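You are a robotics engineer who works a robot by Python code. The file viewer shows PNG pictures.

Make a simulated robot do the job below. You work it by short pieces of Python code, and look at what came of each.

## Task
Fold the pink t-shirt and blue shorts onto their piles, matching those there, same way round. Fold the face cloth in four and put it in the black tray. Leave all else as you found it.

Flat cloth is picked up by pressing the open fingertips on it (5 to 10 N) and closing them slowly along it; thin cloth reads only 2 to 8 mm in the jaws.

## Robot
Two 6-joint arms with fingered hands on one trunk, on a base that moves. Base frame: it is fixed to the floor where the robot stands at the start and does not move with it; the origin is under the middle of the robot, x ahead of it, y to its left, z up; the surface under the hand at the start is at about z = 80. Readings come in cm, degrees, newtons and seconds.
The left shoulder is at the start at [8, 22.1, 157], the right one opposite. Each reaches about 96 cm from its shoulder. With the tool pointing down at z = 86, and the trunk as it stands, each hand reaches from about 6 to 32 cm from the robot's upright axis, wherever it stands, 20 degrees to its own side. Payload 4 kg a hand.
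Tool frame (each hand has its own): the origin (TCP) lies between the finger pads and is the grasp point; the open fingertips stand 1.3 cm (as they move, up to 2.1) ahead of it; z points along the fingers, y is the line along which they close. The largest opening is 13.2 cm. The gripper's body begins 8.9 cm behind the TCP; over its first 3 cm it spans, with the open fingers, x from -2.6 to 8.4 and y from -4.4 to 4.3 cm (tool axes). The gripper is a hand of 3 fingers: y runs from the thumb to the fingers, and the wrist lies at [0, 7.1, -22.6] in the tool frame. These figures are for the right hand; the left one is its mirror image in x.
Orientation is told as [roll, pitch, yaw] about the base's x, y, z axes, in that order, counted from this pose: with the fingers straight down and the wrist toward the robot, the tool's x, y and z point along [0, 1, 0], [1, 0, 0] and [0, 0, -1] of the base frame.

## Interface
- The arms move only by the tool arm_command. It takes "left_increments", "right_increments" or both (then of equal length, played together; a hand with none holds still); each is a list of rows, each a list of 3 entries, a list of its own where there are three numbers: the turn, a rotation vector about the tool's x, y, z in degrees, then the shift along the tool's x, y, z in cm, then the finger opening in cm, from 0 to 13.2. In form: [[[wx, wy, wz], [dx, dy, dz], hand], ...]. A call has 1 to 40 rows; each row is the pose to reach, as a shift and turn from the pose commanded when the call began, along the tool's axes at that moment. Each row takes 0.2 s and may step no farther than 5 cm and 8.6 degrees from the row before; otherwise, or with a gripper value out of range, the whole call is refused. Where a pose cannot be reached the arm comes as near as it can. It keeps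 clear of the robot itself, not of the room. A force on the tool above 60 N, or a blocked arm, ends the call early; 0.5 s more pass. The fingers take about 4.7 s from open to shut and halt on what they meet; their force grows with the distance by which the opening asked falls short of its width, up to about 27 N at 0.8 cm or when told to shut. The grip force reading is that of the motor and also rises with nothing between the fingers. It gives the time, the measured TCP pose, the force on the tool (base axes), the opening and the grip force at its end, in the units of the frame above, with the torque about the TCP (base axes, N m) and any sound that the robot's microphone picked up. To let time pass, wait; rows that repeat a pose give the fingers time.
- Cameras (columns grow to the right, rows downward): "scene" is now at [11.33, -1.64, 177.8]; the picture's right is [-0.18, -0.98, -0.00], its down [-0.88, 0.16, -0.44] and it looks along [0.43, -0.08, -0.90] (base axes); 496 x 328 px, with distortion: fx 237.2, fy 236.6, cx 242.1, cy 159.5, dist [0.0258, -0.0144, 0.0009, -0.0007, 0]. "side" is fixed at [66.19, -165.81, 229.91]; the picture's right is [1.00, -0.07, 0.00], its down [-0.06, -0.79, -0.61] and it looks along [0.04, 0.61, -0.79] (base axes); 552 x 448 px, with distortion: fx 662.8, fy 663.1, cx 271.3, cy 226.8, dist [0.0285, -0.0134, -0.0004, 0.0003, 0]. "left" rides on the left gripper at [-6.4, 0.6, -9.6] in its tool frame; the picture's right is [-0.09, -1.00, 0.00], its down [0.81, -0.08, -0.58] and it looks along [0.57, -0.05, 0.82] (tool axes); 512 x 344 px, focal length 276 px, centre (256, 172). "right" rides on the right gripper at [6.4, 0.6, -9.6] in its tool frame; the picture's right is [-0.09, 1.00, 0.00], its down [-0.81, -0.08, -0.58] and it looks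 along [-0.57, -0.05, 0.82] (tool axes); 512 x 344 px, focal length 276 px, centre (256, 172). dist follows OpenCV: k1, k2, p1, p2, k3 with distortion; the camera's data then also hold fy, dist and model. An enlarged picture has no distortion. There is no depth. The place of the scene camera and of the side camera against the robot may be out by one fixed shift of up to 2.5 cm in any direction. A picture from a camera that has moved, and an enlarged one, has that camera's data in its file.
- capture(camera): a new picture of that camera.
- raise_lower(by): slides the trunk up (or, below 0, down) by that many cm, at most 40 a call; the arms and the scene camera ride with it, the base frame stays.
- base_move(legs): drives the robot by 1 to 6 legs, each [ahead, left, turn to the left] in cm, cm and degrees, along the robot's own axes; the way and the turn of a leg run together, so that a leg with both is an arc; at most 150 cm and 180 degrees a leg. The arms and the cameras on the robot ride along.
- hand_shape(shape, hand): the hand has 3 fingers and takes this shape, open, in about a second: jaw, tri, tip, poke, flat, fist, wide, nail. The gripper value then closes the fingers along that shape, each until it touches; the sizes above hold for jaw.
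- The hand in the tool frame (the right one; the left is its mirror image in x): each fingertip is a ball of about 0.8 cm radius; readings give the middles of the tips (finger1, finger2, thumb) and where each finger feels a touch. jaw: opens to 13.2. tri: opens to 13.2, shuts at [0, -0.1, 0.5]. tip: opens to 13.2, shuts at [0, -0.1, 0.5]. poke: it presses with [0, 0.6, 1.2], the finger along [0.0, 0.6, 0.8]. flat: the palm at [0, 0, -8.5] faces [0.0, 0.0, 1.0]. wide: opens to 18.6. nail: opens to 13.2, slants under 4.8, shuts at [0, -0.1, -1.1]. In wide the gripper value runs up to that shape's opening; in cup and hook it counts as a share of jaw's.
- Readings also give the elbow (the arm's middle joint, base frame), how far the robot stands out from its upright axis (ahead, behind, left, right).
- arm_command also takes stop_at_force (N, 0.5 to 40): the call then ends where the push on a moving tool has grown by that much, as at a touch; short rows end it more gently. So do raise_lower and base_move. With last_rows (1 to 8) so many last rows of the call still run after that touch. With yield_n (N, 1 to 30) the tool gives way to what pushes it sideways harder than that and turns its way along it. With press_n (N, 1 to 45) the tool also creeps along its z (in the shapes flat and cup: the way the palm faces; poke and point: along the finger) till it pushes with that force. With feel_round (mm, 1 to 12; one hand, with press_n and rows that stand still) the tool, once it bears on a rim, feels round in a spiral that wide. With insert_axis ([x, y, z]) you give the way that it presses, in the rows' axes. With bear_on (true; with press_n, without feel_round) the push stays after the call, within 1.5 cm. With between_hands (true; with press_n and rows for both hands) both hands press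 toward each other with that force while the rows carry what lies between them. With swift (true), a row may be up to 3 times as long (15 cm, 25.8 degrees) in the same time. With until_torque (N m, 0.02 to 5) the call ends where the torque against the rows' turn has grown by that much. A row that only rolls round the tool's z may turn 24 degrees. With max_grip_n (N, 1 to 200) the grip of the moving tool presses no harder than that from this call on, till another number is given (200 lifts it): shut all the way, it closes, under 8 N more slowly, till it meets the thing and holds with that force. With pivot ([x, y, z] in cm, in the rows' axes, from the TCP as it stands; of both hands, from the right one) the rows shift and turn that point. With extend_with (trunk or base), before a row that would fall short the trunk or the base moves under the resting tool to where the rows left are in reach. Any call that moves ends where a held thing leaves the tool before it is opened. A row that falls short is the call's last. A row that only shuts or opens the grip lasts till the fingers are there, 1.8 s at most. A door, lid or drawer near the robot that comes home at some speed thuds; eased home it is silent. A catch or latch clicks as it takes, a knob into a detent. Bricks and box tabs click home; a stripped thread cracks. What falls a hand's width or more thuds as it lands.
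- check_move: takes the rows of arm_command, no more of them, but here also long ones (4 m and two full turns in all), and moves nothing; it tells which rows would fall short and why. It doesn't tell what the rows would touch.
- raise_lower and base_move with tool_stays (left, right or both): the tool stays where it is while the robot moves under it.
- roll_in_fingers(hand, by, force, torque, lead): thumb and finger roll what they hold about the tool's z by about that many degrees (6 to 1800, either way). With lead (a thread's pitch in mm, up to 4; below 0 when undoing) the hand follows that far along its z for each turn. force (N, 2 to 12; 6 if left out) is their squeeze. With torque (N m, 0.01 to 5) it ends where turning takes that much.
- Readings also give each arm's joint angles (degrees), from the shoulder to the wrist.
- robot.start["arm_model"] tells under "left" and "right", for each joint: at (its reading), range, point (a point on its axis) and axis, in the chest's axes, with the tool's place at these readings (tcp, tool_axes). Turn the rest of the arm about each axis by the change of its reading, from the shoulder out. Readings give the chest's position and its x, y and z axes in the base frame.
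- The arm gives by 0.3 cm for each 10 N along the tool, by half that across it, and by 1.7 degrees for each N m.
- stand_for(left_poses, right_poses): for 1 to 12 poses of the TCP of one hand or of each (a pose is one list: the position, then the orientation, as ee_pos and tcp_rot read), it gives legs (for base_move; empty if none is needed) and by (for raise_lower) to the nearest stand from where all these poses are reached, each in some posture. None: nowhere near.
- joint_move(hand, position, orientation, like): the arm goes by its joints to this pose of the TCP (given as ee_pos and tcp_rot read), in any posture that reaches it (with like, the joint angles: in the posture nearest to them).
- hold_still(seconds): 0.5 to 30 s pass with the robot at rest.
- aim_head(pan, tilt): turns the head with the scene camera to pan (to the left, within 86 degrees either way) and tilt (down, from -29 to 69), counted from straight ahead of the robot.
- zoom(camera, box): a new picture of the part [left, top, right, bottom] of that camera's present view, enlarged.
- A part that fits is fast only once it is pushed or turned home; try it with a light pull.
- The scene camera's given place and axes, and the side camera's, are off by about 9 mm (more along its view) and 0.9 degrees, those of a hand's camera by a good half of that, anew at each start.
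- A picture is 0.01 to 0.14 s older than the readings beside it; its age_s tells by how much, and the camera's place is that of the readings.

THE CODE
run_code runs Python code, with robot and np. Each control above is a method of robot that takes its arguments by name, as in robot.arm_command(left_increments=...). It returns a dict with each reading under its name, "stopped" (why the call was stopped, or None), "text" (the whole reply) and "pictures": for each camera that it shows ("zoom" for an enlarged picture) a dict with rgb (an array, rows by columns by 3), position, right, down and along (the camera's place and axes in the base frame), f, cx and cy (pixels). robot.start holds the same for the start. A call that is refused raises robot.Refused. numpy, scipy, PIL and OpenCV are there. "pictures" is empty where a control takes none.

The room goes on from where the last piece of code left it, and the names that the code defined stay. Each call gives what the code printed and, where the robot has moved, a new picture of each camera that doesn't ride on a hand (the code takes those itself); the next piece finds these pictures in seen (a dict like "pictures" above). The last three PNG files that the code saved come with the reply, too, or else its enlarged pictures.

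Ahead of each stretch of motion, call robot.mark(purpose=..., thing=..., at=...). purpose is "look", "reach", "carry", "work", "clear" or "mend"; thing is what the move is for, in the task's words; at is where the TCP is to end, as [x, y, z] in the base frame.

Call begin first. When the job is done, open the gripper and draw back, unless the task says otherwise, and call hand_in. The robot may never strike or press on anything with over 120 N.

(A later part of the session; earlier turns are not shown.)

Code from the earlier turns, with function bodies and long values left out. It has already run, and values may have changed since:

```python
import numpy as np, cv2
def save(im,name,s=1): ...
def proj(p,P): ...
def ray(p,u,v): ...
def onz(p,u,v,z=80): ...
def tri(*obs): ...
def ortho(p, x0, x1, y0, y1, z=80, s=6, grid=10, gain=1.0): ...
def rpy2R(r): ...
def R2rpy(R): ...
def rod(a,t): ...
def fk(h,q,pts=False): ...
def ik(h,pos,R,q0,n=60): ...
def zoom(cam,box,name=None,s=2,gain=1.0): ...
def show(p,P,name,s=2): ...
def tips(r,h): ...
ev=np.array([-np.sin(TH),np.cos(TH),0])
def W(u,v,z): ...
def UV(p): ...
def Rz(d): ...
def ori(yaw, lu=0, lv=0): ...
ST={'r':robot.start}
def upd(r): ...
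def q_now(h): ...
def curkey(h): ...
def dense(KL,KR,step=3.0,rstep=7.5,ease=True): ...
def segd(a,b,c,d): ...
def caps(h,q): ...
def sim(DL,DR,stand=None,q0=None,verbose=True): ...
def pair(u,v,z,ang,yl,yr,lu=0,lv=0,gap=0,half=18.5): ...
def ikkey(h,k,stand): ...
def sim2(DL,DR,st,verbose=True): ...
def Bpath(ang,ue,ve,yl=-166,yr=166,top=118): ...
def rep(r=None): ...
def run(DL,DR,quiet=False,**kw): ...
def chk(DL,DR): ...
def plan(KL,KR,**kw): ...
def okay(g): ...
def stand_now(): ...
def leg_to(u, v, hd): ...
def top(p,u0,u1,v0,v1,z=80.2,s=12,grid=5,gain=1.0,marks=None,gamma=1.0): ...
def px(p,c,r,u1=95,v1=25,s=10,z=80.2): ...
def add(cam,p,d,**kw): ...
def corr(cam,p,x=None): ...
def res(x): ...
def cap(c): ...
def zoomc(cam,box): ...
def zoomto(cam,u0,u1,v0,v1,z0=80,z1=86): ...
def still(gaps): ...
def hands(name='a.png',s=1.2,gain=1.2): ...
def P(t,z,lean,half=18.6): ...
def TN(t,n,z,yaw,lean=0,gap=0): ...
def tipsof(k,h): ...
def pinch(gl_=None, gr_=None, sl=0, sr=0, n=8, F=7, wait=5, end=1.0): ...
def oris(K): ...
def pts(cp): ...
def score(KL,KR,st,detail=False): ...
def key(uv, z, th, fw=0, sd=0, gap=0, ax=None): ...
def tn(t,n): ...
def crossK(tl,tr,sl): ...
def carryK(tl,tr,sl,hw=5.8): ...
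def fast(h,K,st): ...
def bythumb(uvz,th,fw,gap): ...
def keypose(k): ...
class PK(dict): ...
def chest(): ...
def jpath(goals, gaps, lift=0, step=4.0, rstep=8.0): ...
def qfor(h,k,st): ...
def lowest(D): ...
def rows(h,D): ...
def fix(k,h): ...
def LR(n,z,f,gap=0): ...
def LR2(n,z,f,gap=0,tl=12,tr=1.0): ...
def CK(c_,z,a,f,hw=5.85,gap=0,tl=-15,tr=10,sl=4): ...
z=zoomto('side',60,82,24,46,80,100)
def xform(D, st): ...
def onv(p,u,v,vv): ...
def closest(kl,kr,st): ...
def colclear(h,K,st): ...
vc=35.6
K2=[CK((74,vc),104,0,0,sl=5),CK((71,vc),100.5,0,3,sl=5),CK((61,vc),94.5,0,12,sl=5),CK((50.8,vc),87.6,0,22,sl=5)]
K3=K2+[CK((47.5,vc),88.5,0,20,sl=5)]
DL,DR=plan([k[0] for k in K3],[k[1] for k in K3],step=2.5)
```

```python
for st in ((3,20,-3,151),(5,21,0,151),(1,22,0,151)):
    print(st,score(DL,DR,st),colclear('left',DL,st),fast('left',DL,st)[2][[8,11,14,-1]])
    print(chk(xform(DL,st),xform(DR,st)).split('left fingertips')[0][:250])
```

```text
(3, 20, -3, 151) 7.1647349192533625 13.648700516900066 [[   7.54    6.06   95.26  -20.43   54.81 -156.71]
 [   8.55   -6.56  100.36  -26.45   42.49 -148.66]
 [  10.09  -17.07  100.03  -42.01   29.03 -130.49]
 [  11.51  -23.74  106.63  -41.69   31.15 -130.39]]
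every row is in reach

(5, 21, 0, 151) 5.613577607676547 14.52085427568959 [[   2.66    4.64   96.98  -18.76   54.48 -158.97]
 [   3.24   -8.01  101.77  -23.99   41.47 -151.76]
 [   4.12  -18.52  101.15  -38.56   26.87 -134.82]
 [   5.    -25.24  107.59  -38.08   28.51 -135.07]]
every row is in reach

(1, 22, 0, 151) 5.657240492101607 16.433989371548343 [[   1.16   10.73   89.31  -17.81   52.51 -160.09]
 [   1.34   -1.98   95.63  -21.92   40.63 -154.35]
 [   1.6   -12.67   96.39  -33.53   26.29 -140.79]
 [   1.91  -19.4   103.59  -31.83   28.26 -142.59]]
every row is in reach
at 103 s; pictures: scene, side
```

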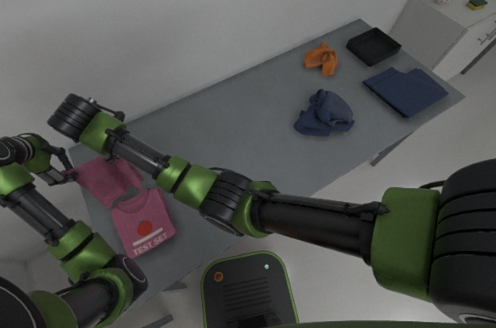

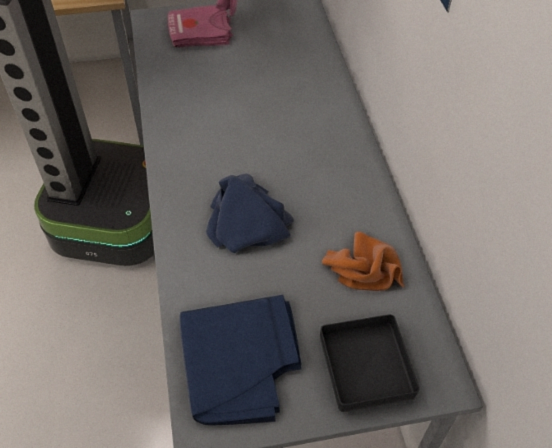

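```python
K2=[CK((78,vc),106,0,10,sl=5),CK((77.5,vc),100.5,0,13,sl=5),CK((70,vc),98,0,16,sl=5),CK((60,vc),93.3,0,20,sl=5),CK((50.6,vc),87,0,24,sl=5)]
st=(5,20.5,-2,151)
DL,DR=plan([k[0] for k in K2],[k[1] for k in K2],step=2,rstep=5)
s=score(DL,DR,st,True);t=chk(xform(DL,st),xform(DR,st));print(t[:100],colclear('left',DL,st))
if 'short' not in t and score(DL,DR,st)>0:
    r=upd(robot.base_move(legs=[leg_to(*st[:3])],tool_stays='both'));rep();print(stand_now())
    DL,DR=plan([k[0] for k in K2],[k[1] for k in K2],step=2,rstep=5);g,q=sim(DL,DR);t=chk(DL,DR);print(t[:100])
    if okay(g) and 'short' not in t:
        run(DL,DR);a1,b1=hands('b.png')
        z=zoomto('side',44,76,24,46,80,90);save(np.clip(z['rgb']*1.3,0,255),'c.png',2)
        z=zoomto('scene',42,78,22,50,80,88);save(np.clip(z['rgb']*1.3,0,255),'a.png',2)
```

```text
L [ 98.  43.  44.  43.  37.  16.   6. 113.  42.] R [ 54.  65.  63.  14.  48.  31.  12. 103.  86.] clear 3.2 0
every row is in reach
left fingertips at the last pose, as now bent (base frame): [[60.5, 32.3, 86.3 14.492966333447113
t 105.9 stopped: None
  left [ 71.9  41.4 110.1 165.1   0.1  -4. ] gap 1.44 grip 27.1 F [-0.5, -1.9, 0.4] q [  5.  25.  95.  15. -81. 166.]
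  right [ 71.9  29.7 110.1 190.   -0.1   3.8] gap 1.22 grip 27.4 F [-0.3, 2.7, -0.1] q [ -31.   39.   71.  -10.  -70. -160.]
[  4.7   20.37  -2.1  150.99]
n 24 L err 0.0@21 mg 6 jump 6 | R err 0.0@23 mg 12 jump 6 | clear 2.3@0 [ 10. -23. 102.  52. -25. 119.] [ -53.   -0.   82.  -61.  -42. -105.]
every row is in reach
left fingertips at the last pose, as now bent (base frame): [[45.1, 48.0, 86.3
t 111.7 stopped: None
  left [ 50.6  41.4  87.  165.3  24.   -5. ] gap 1.44 grip 26.8 F [0.0, -2.4, 0.4] q [ 10. -23. 102.  52. -25. 119.]
  right [ 50.6  29.8  87.  190.   24.    5. ] gap 1.18 grip 26.9 F [0.6, 2.2, 0.4] q [ -54.    0.   81.  -62.  -42. -105.]
at 112 s; pictures: scene, side, b.png, c.png, a.png
```

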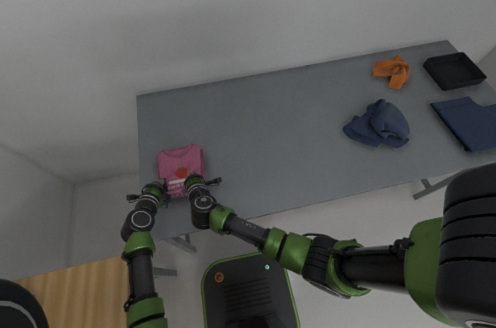

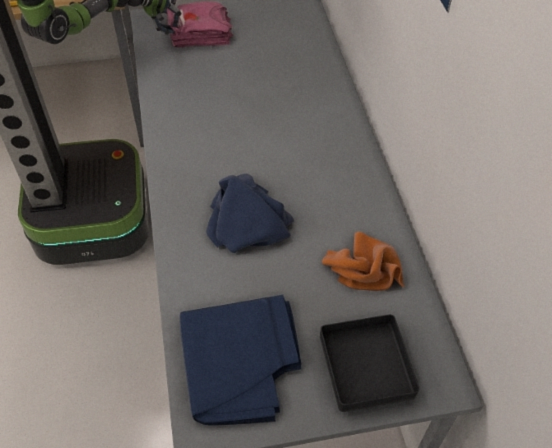

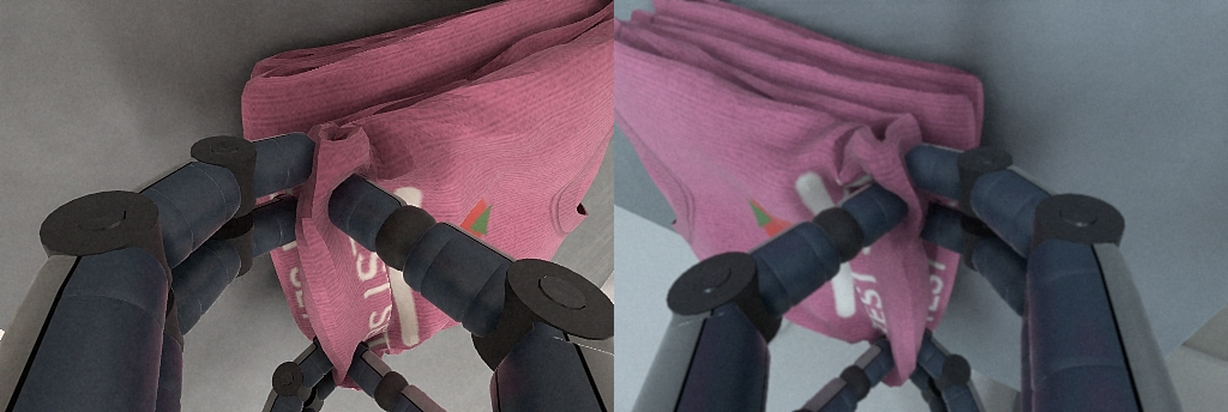

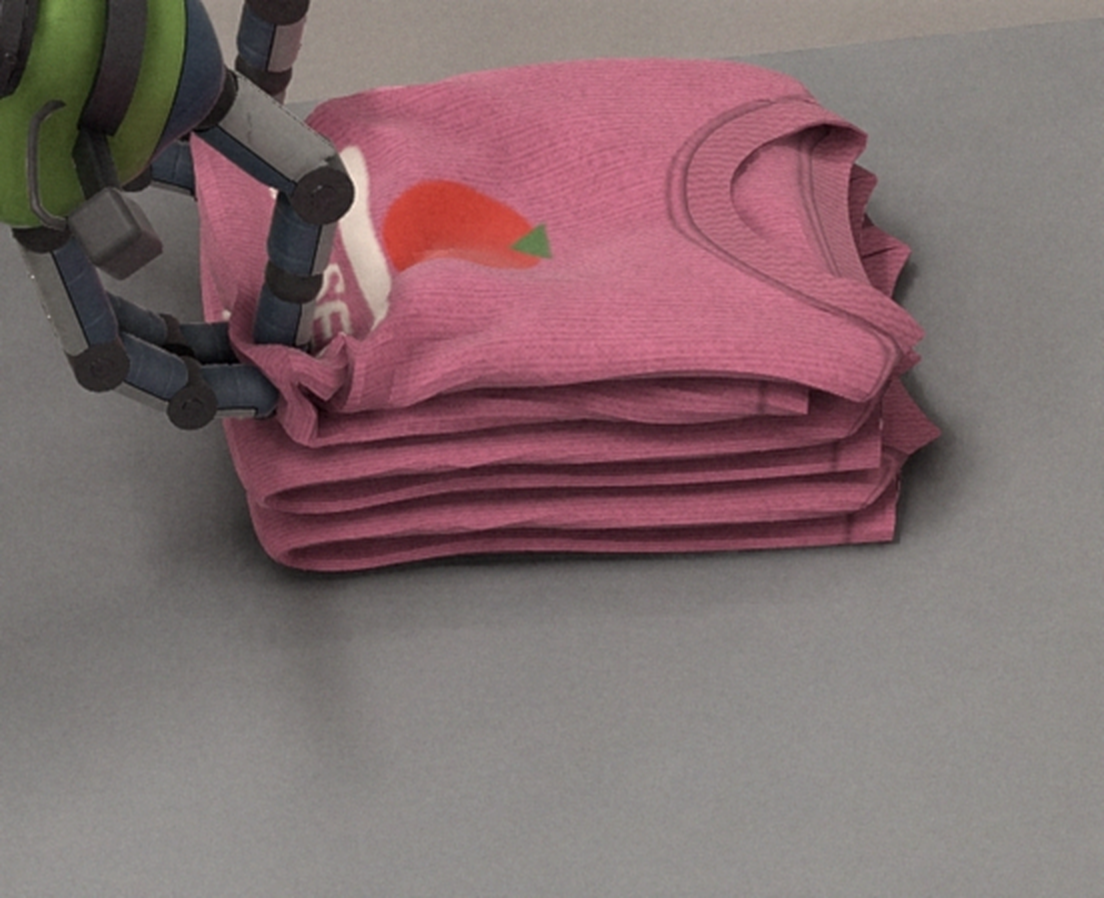

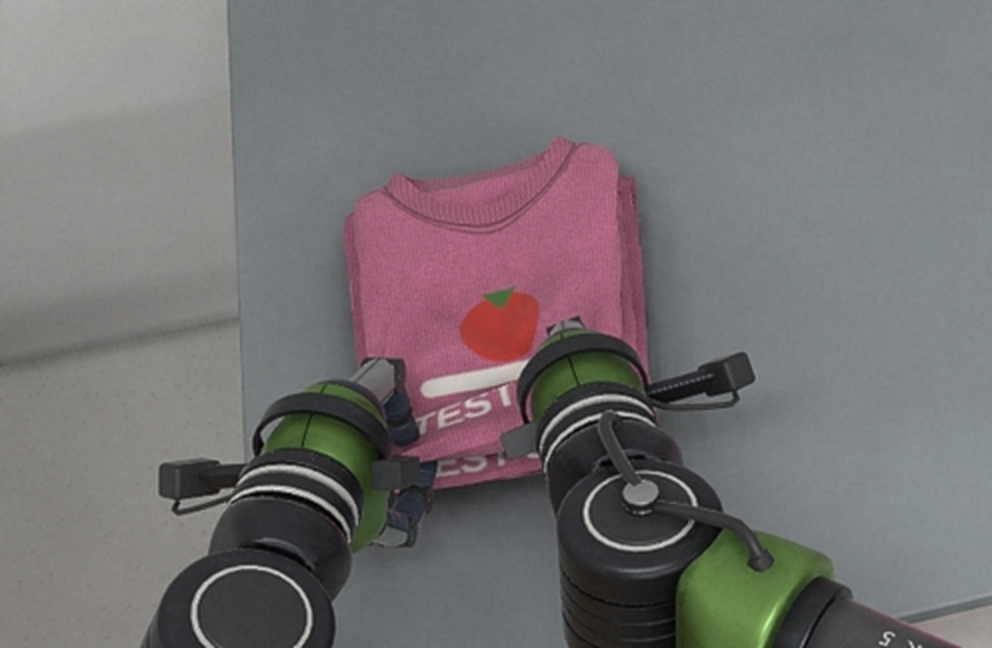

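```python
K2=[CK((49,vc),87.2,0,24,sl=5,gap=3.6),CK((46,vc),89,0,20,sl=5,gap=4.2),CK((45,vc),96,0,8,sl=5,gap=4.5,hw=7)]
DL,DR=plan([k[0] for k in K2],[k[1] for k in K2],step=2,rstep=5);g,q=sim(DL,DR);t=chk(DL,DR);print(t[:100])
if okay(g) and 'short' not in t:
    robot.mark(purpose='clear',thing='folded pink t-shirt',at=W(45,42.6,96).tolist())
    run(DL,DR);a1,b1=hands('b.png')
    z=zoomto('side',44,76,24,46,80,90);save(np.clip(z['rgb']*1.3,0,255),'c.png',2)
    z=zoomto('scene',42,78,22,50,80,88);save(np.clip(z['rgb']*1.3,0,255),'a.png',2)
```

```text
n 13 L err 0.0@0 mg 23 jump 7 | R err 0.0@6 mg 37 jump 6 | clear 4.2@0 [ 13. -25. 124.  26. -57. 149.] [ -52.   -3.  106.  -30.  -63. -135.]
every row is in reach
left fingertips at the last pose, as now bent (base frame): [[39.4, 48.6, 95.5
t 115.0 stopped: None
  left [ 45.   42.7  96.  165.    8.2  -5. ] gap 4.42 grip 0.0 F [-0.5, -0.2, 0.5] q [ 14. -25. 125.  26. -57. 148.]
  right [ 44.9  28.6  96.  190.1   8.    5.1] gap 4.35 grip 0.0 F [0.5, 0.6, -0.4] q [ -53.   -3.  106.  -30.  -64. -134.]
at 115 s; pictures: scene, side, b.png, c.png, a.png
```

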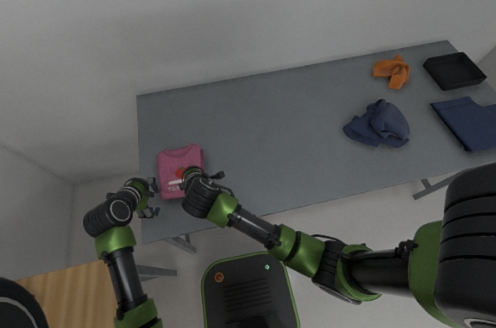

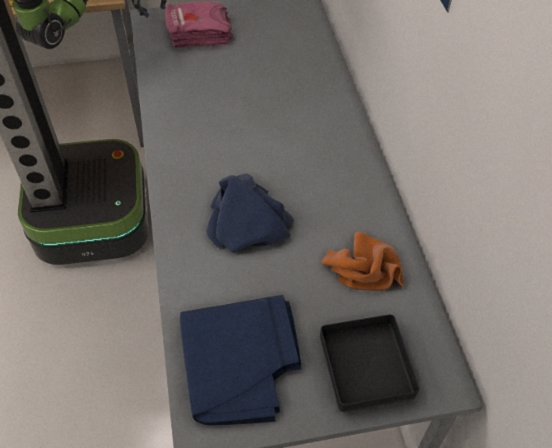

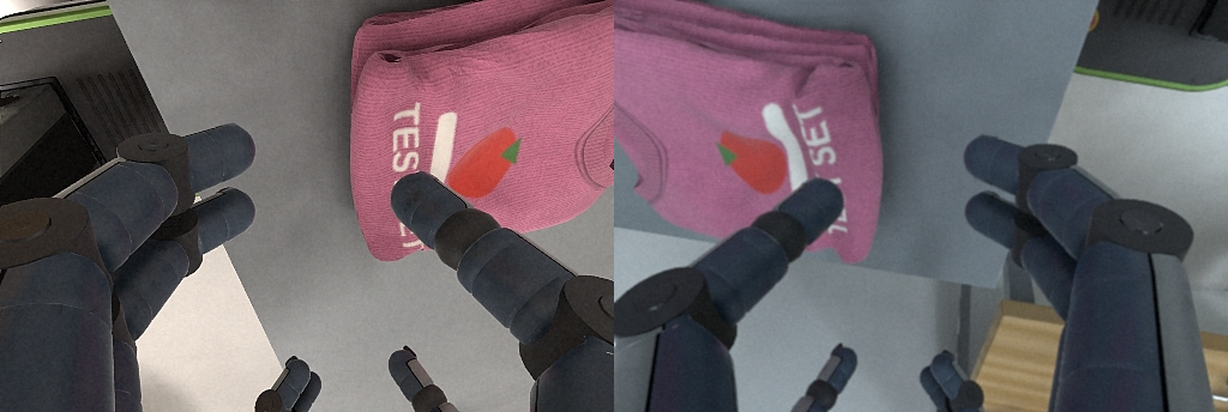

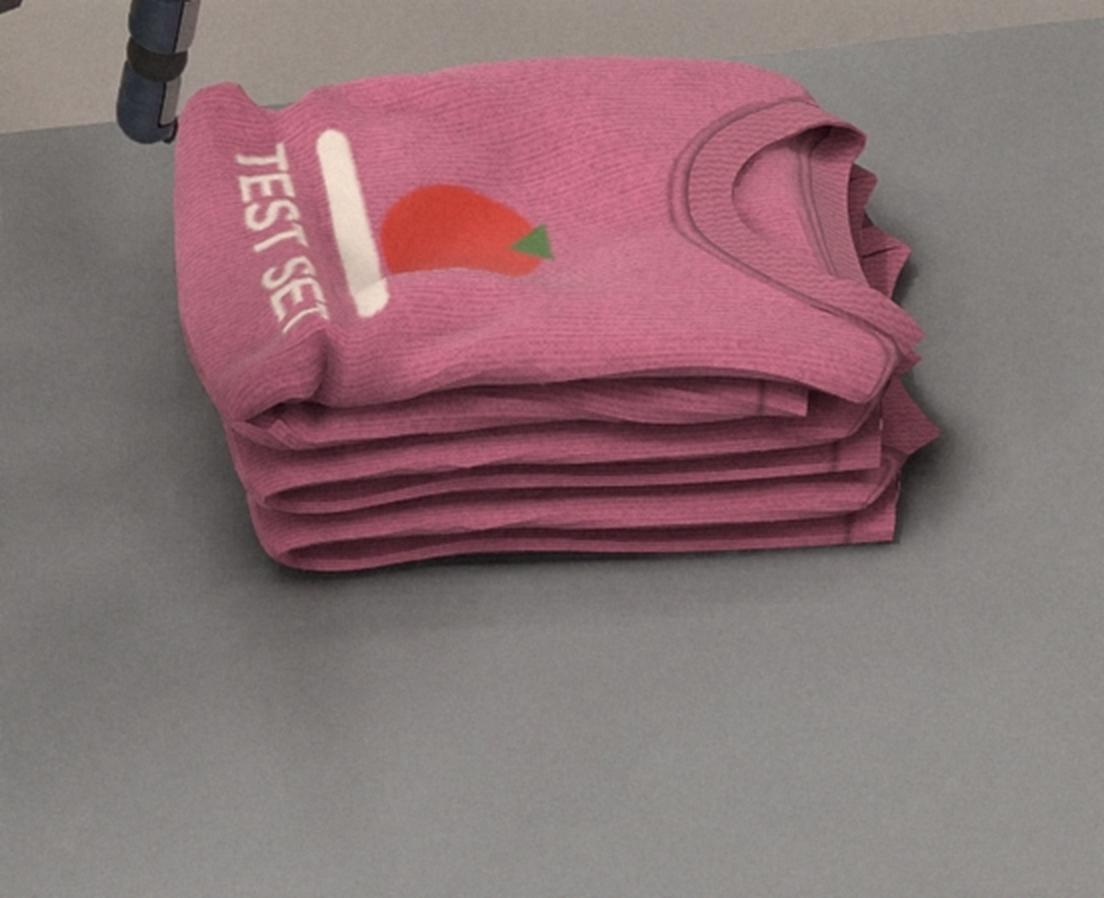

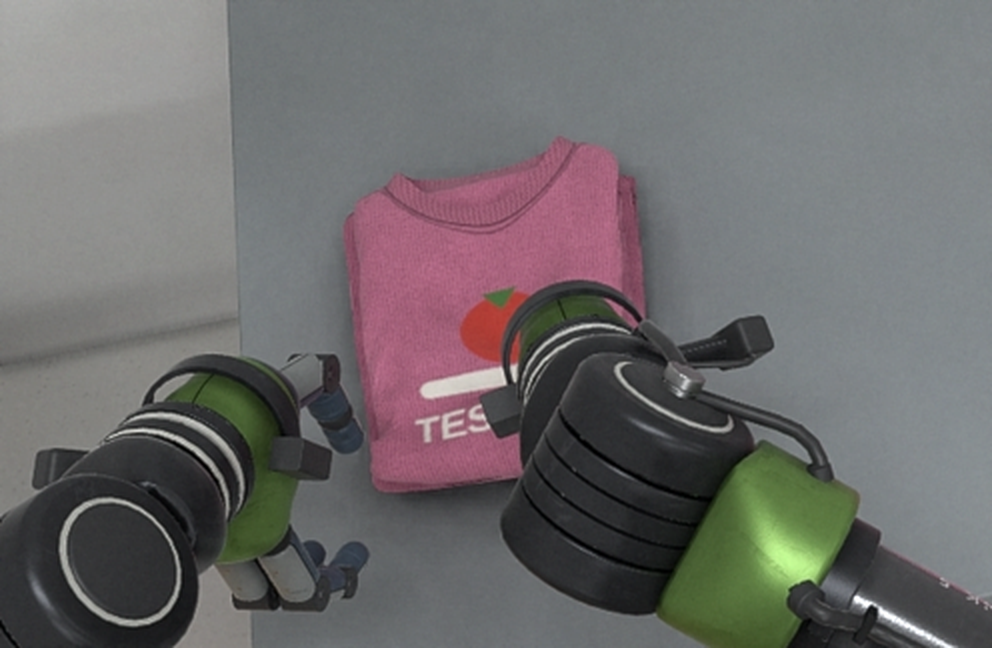

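```python
def enh(p,name,s=2,gain=2.2,gamma=0.9,dn=True):
    im=np.ascontiguousarray(p['rgb'] if isinstance(p,dict) else p).astype(np.uint8)
    if dn: im=cv2.fastNlMeansDenoisingColored(im,None,3,3,5,15)
    save(np.clip(255*(im/255.*gain)**gamma,0,255),name,s)
zA=zoomto('side',50,78,-66,-38,80,88);enh(zA,'a.png',gain=2.6)
zB=zoomto('scene',50,78,-66,-38,80,88);enh(zB,'b.png',gain=2.6)
zC=zoomto('side',38,72,-116,-80,80,82);enh(zC,'c.png',gain=2.6)
```

```text
at 115 s; pictures: a.png, b.png, c.png
```

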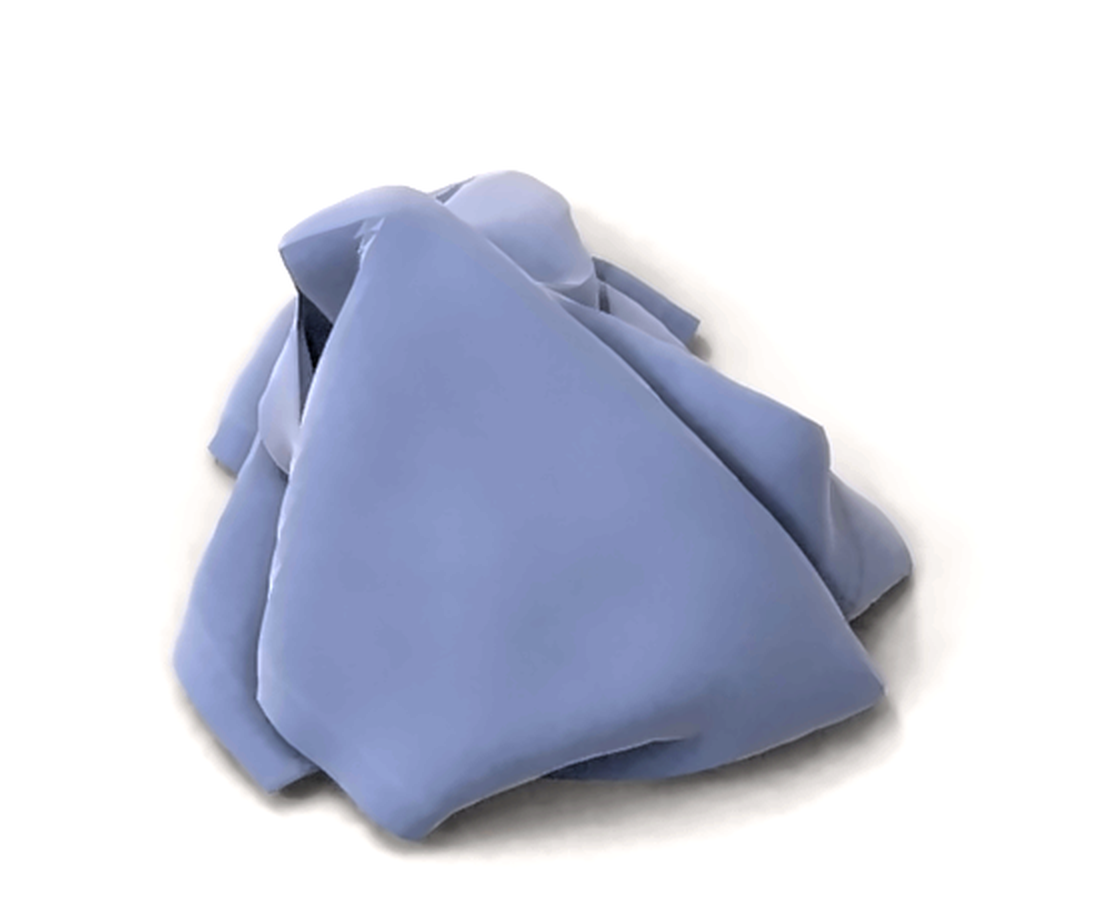

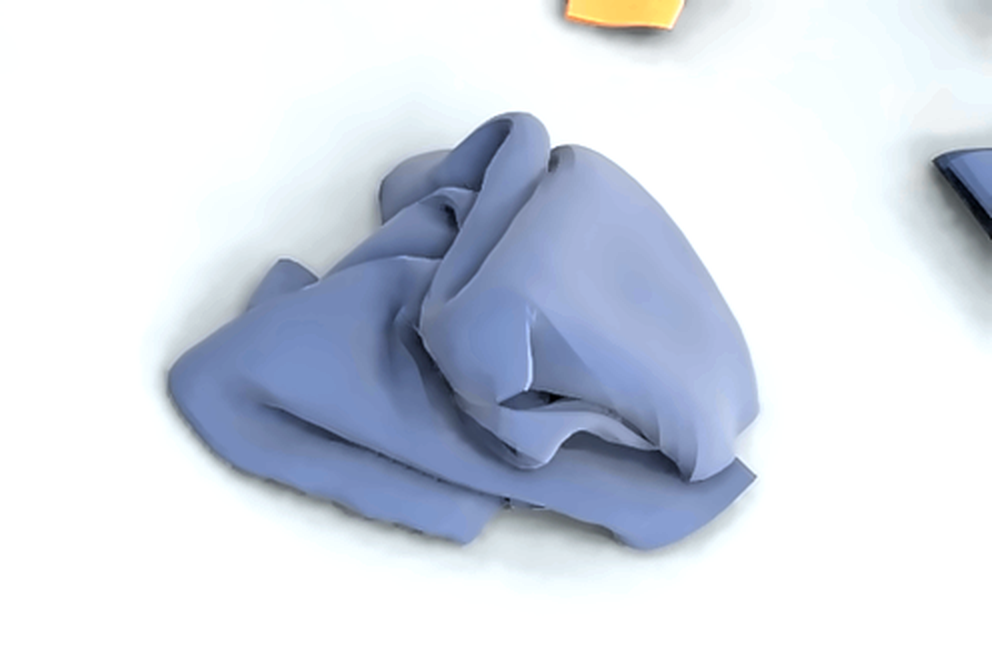

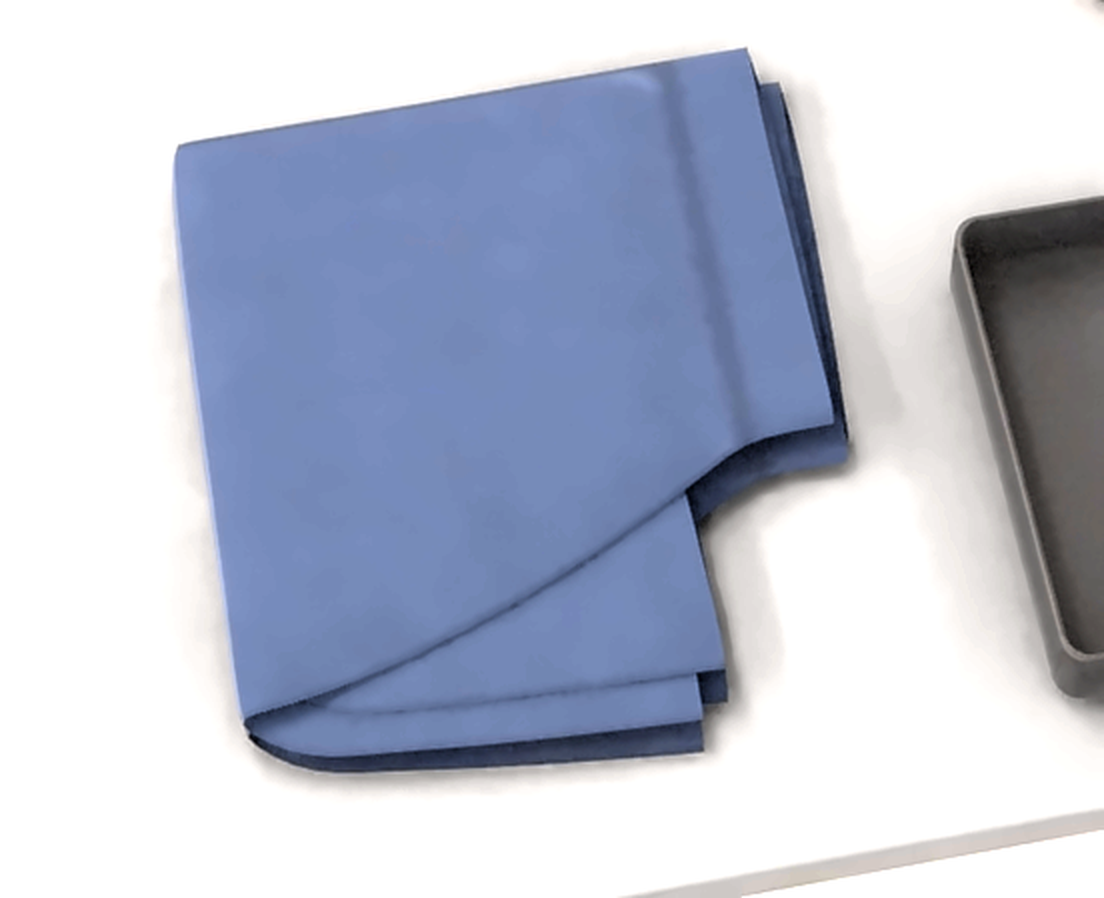

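```python
S2=(10,-50,0,151)
hl=key((58,-31),103,-20,0,0,4.5);hr=key((58,-70),103,12,0,0,4.5)
print(score([hl],[hr],S2,True))
ql,qr=qfor('left',hl,S2),qfor('right',hr,S2);print(ql,qr)
DL,DR=jpath({'left':[ql],'right':[qr]},{'left':4.5,'right':4.5})
g,q=sim(DL,DR);print(lowest(DL),lowest(DR),len(DL));t=chk(DL,DR);print(t[:80])
if okay(g) and 'short' not in t and ql[5]>0:
    robot.mark(purpose='reach',thing='blue shorts',at=W(58,-70,103).tolist())
    r=run(DL,DR)
    r=upd(robot.base_move(legs=[leg_to(*S2[:3])]));rep();print(stand_now())
    a1,b1=cap('left'),cap('right');enh(a1,'a.png',gain=2);enh(b1,'b.png',gain=2)
    zB=zoomto('scene',50,78,-66,-38,80,88);enh(zB,'c.png',gain=2.6)
```

```text
L [106.  63.  26. 116.  36.  71.   9. 152.  78.] R [106.  62.  26. 117.  37.  70.   2. 157.  77.] clear 28.0 0
(array([[  -1.44,   -3.43,  120.51,  -12.04,   78.72, -163.19]]), array([[  0.73,  -3.88, 120.9 ,   7.39,  77.57, 169.72]]))
[ -1.4   -3.38 120.33  12.01 -78.88 163.15] [ -0.79  -3.85 120.75   7.41 -77.7  169.82]
n 47 L err 0.0@44 mg 9 jump 0 | R err 0.0@0 mg 2 jump 7 | clear 5.1@8 [ -1.  -3. 120.  12. -79. 163.] [ -1.  -4. 121.   7. -78. 170.]
96.17215736045212 96.19156759958531 47
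every row is in reach
left fingertips at the last pose, as now bent (base frame)
t 125.3 stopped: None
  left [ 53.6  37.2 103.  157.9  -0.   -0.1] gap 4.42 grip 0.0 F [0.2, 0.1, 0.4] q [ -1.  -4. 121.  12. -79. 163.]
  right [  52.1   -1.7  103.  -170.2   -0.3   -0.1] gap 4.35 grip 0.2 F [0.5, 0.5, 1.1] q [ -1.  -4. 122.   7. -78. 170.]
t 129.5 stopped: None
  left [ 58.1 -31.1 103.  160.2  -0.1  -0.2] gap 4.42 grip 0.1 F [-0.7, 0.3, 0.6] q [ -1.  -4. 121.  12. -79. 163.]
  right [  58.3  -70.1  103.1 -167.8   -0.4   -0.2] gap 4.35 grip 0.0 F [0.3, 0.5, 0.9] q [ -1.  -4. 122.   7. -78. 170.]
[ 10.16 -50.2   -0.1  150.99]
at 130 s; pictures: scene, side, a.png, b.png, c.png
```

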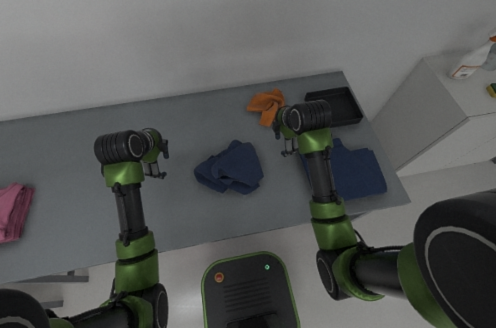

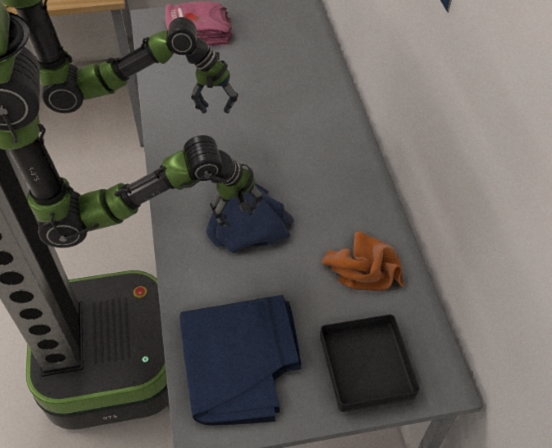

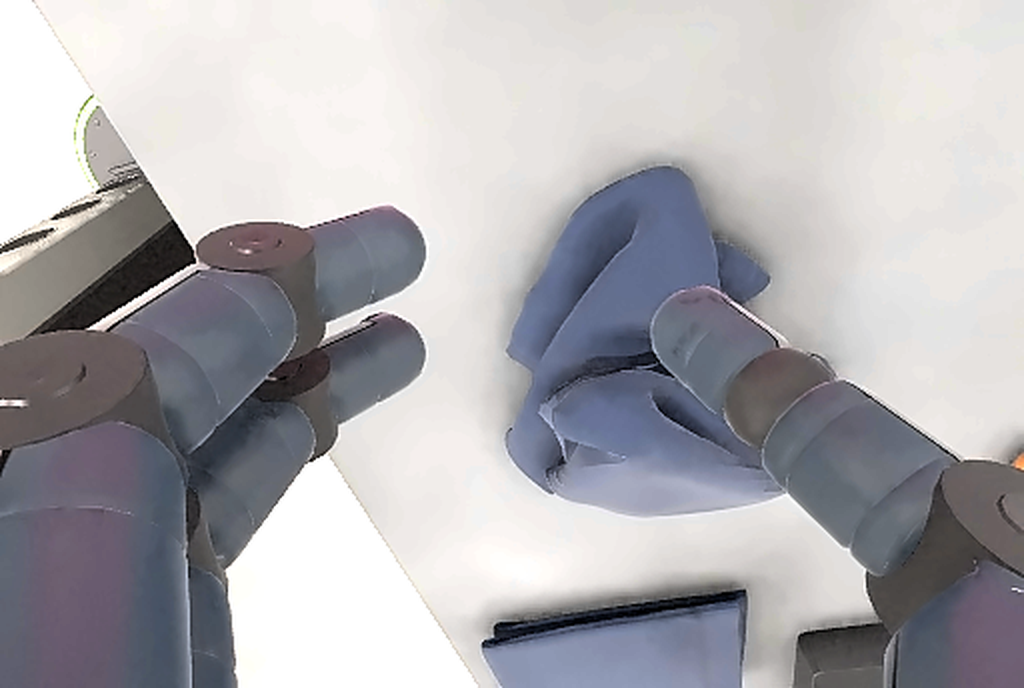

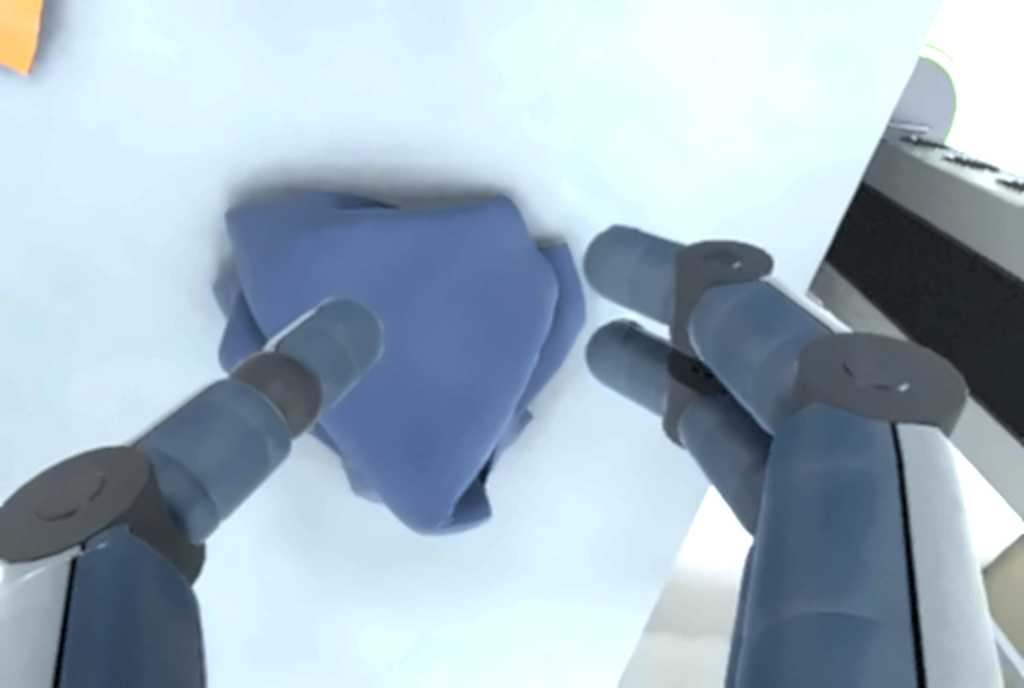

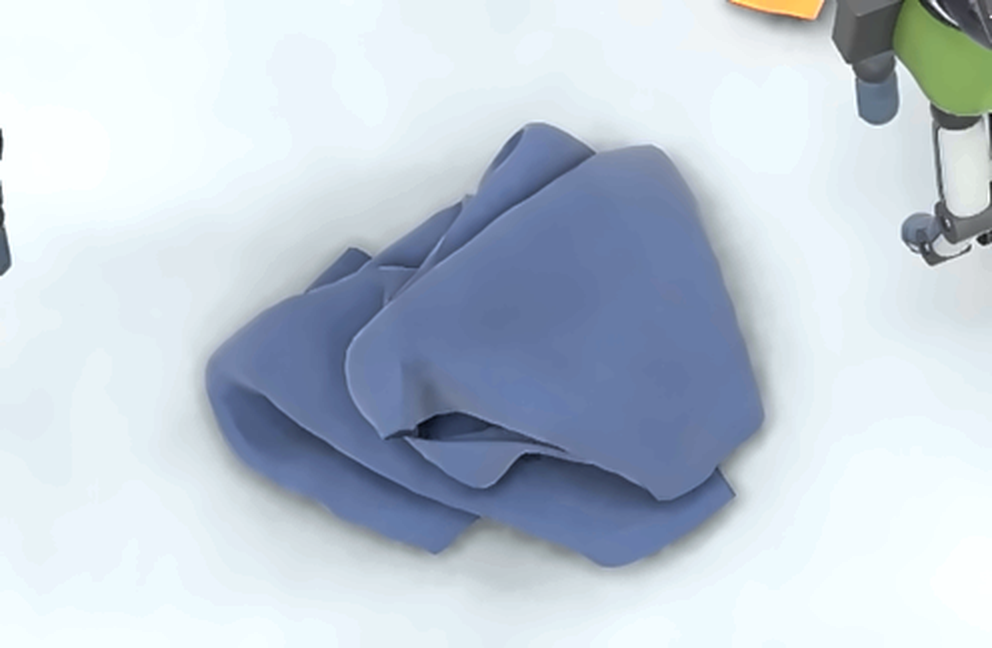

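```python
zl=zoomc('left',[240,75,420,270]);enh(zl,'a.png',gain=2.4,dn=False)
zf=zoomc('scene',[130,110,320,200]);TT=np.vstack([tips(ST['r'],'left'),tips(ST['r'],'right')]);show(zf,TT,'b.png',3)
zq=zoomc('scene',[195,150,265,197]);enh(zq,'c.png',gain=3,dn=False)
```

```text
at 130 s; pictures: a.png, b.png, c.png
```

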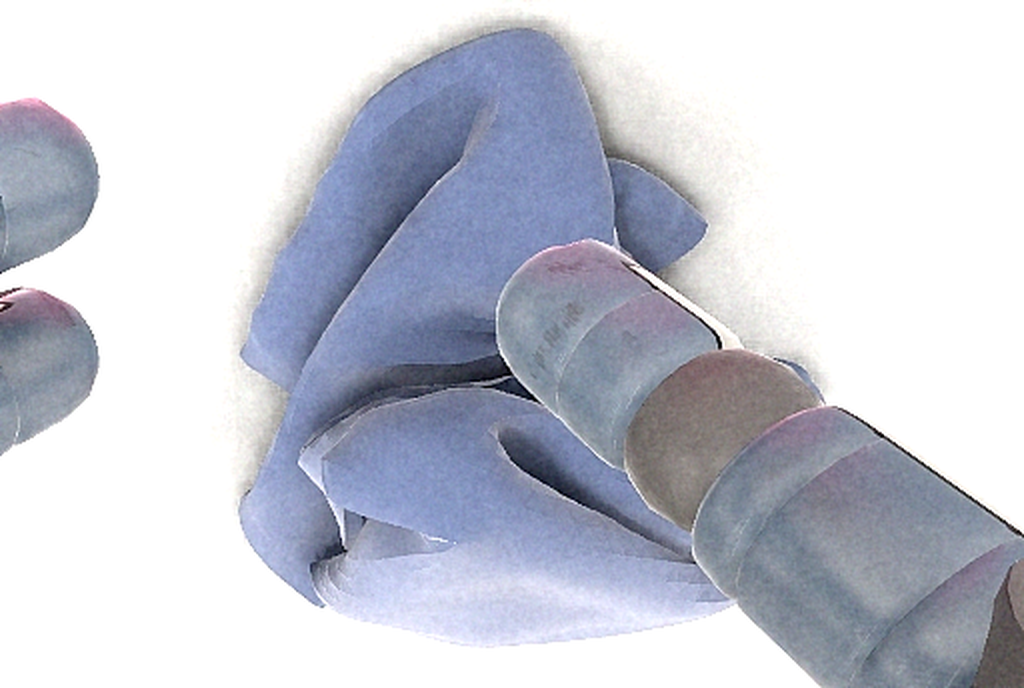

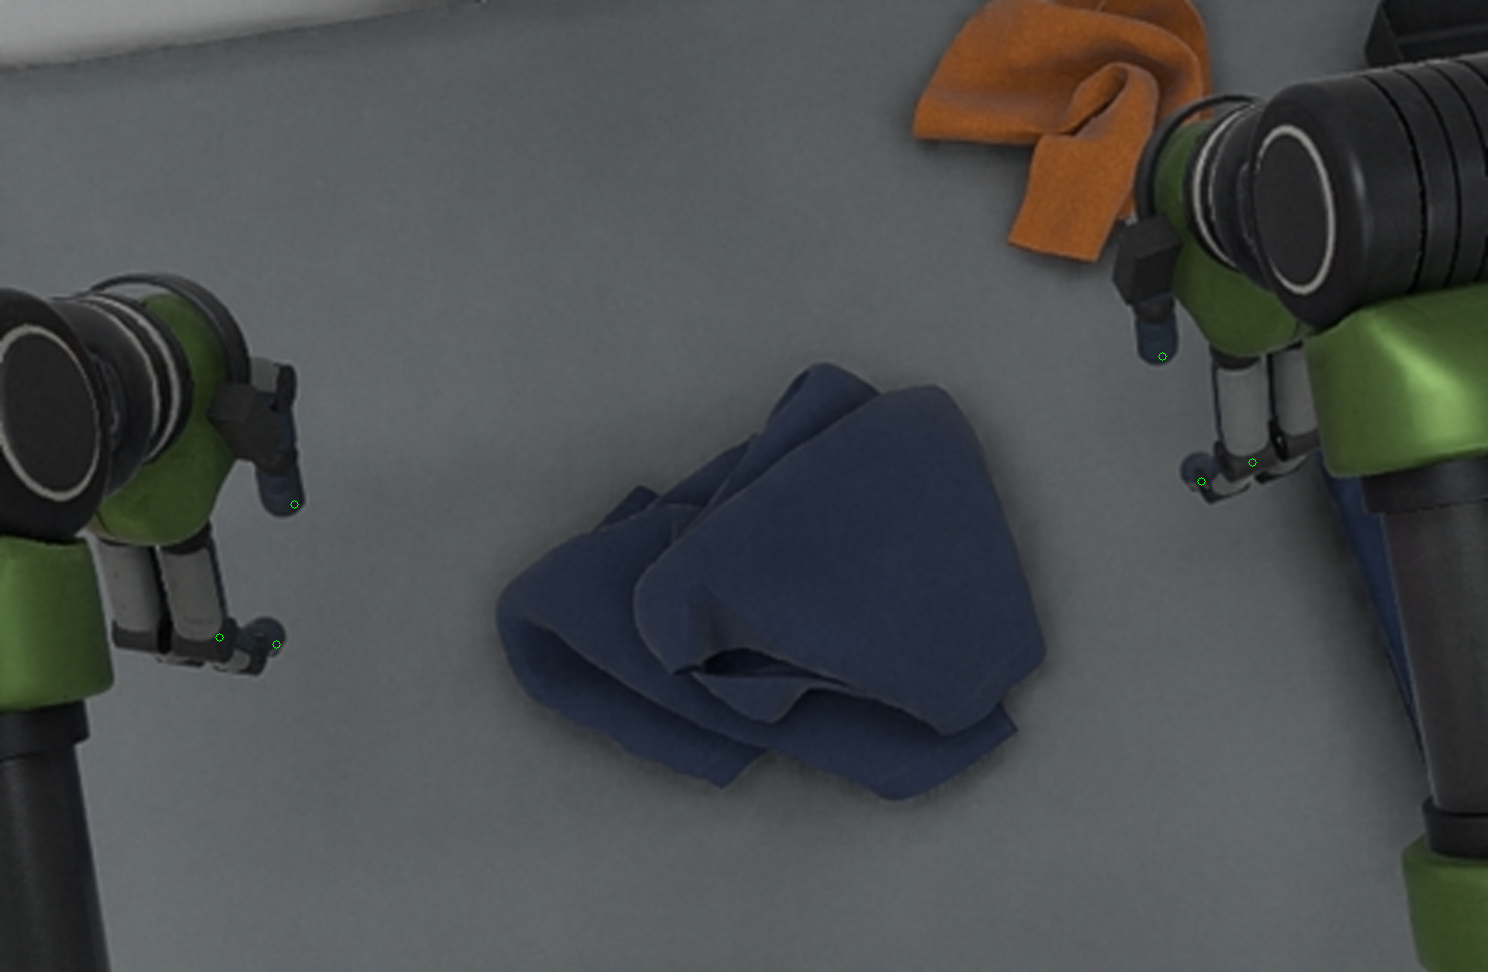

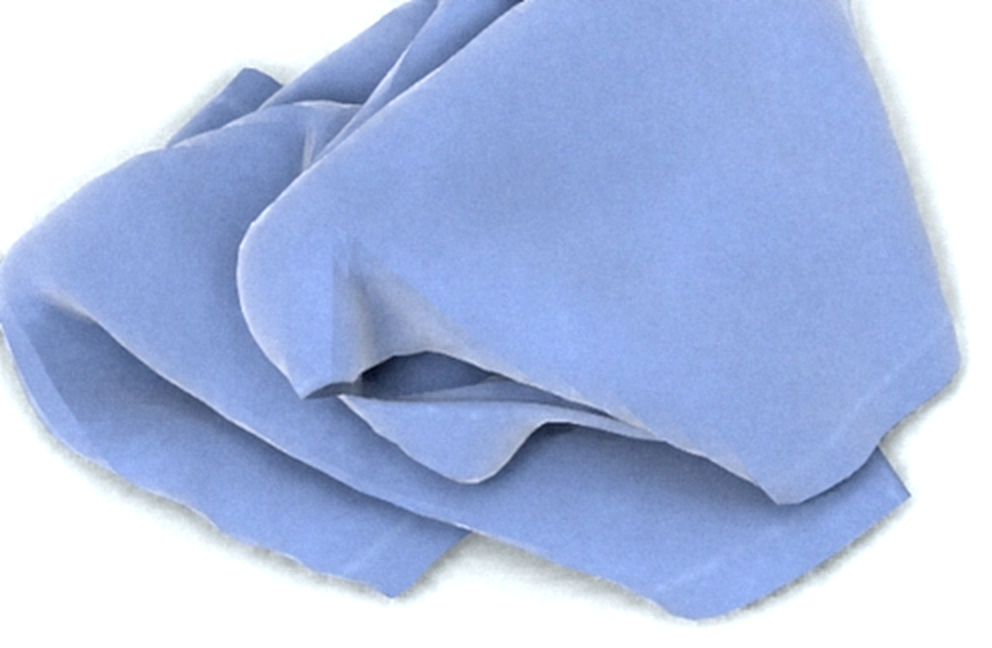

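```python
def avgzoom(cam,box,n=6):
    ps=[zoomc(cam,box) for i in range(n)];p=dict(ps[0]);p['rgb']=np.mean([q['rgb'].astype(float) for q in ps],0);return p
def detail(p,name,s=2,k=4,gain=2.2):
    im=p['rgb'].astype(np.float32);g=np.log(im.mean(2)+3)
    hp=cv2.GaussianBlur(g,(0,0),0.9)-cv2.GaussianBlur(g,(0,0),7)
    out=np.clip(im*gain,0,200)*np.exp(np.clip(k*hp,-.7,.5))[...,None]
    save(np.clip(out,0,255),name,s)
t0=ST['r']['time_s']
p1=avgzoom('side',[205,290,305,375]);detail(p1,'a.png')
p2=avgzoom('side',[195,350,295,430]);detail(p2,'b.png')
p3=avgzoom('scene',[188,135,270,198]);detail(p3,'c.png')
```

```text
at 130 s; pictures: a.png, b.png, c.png
```

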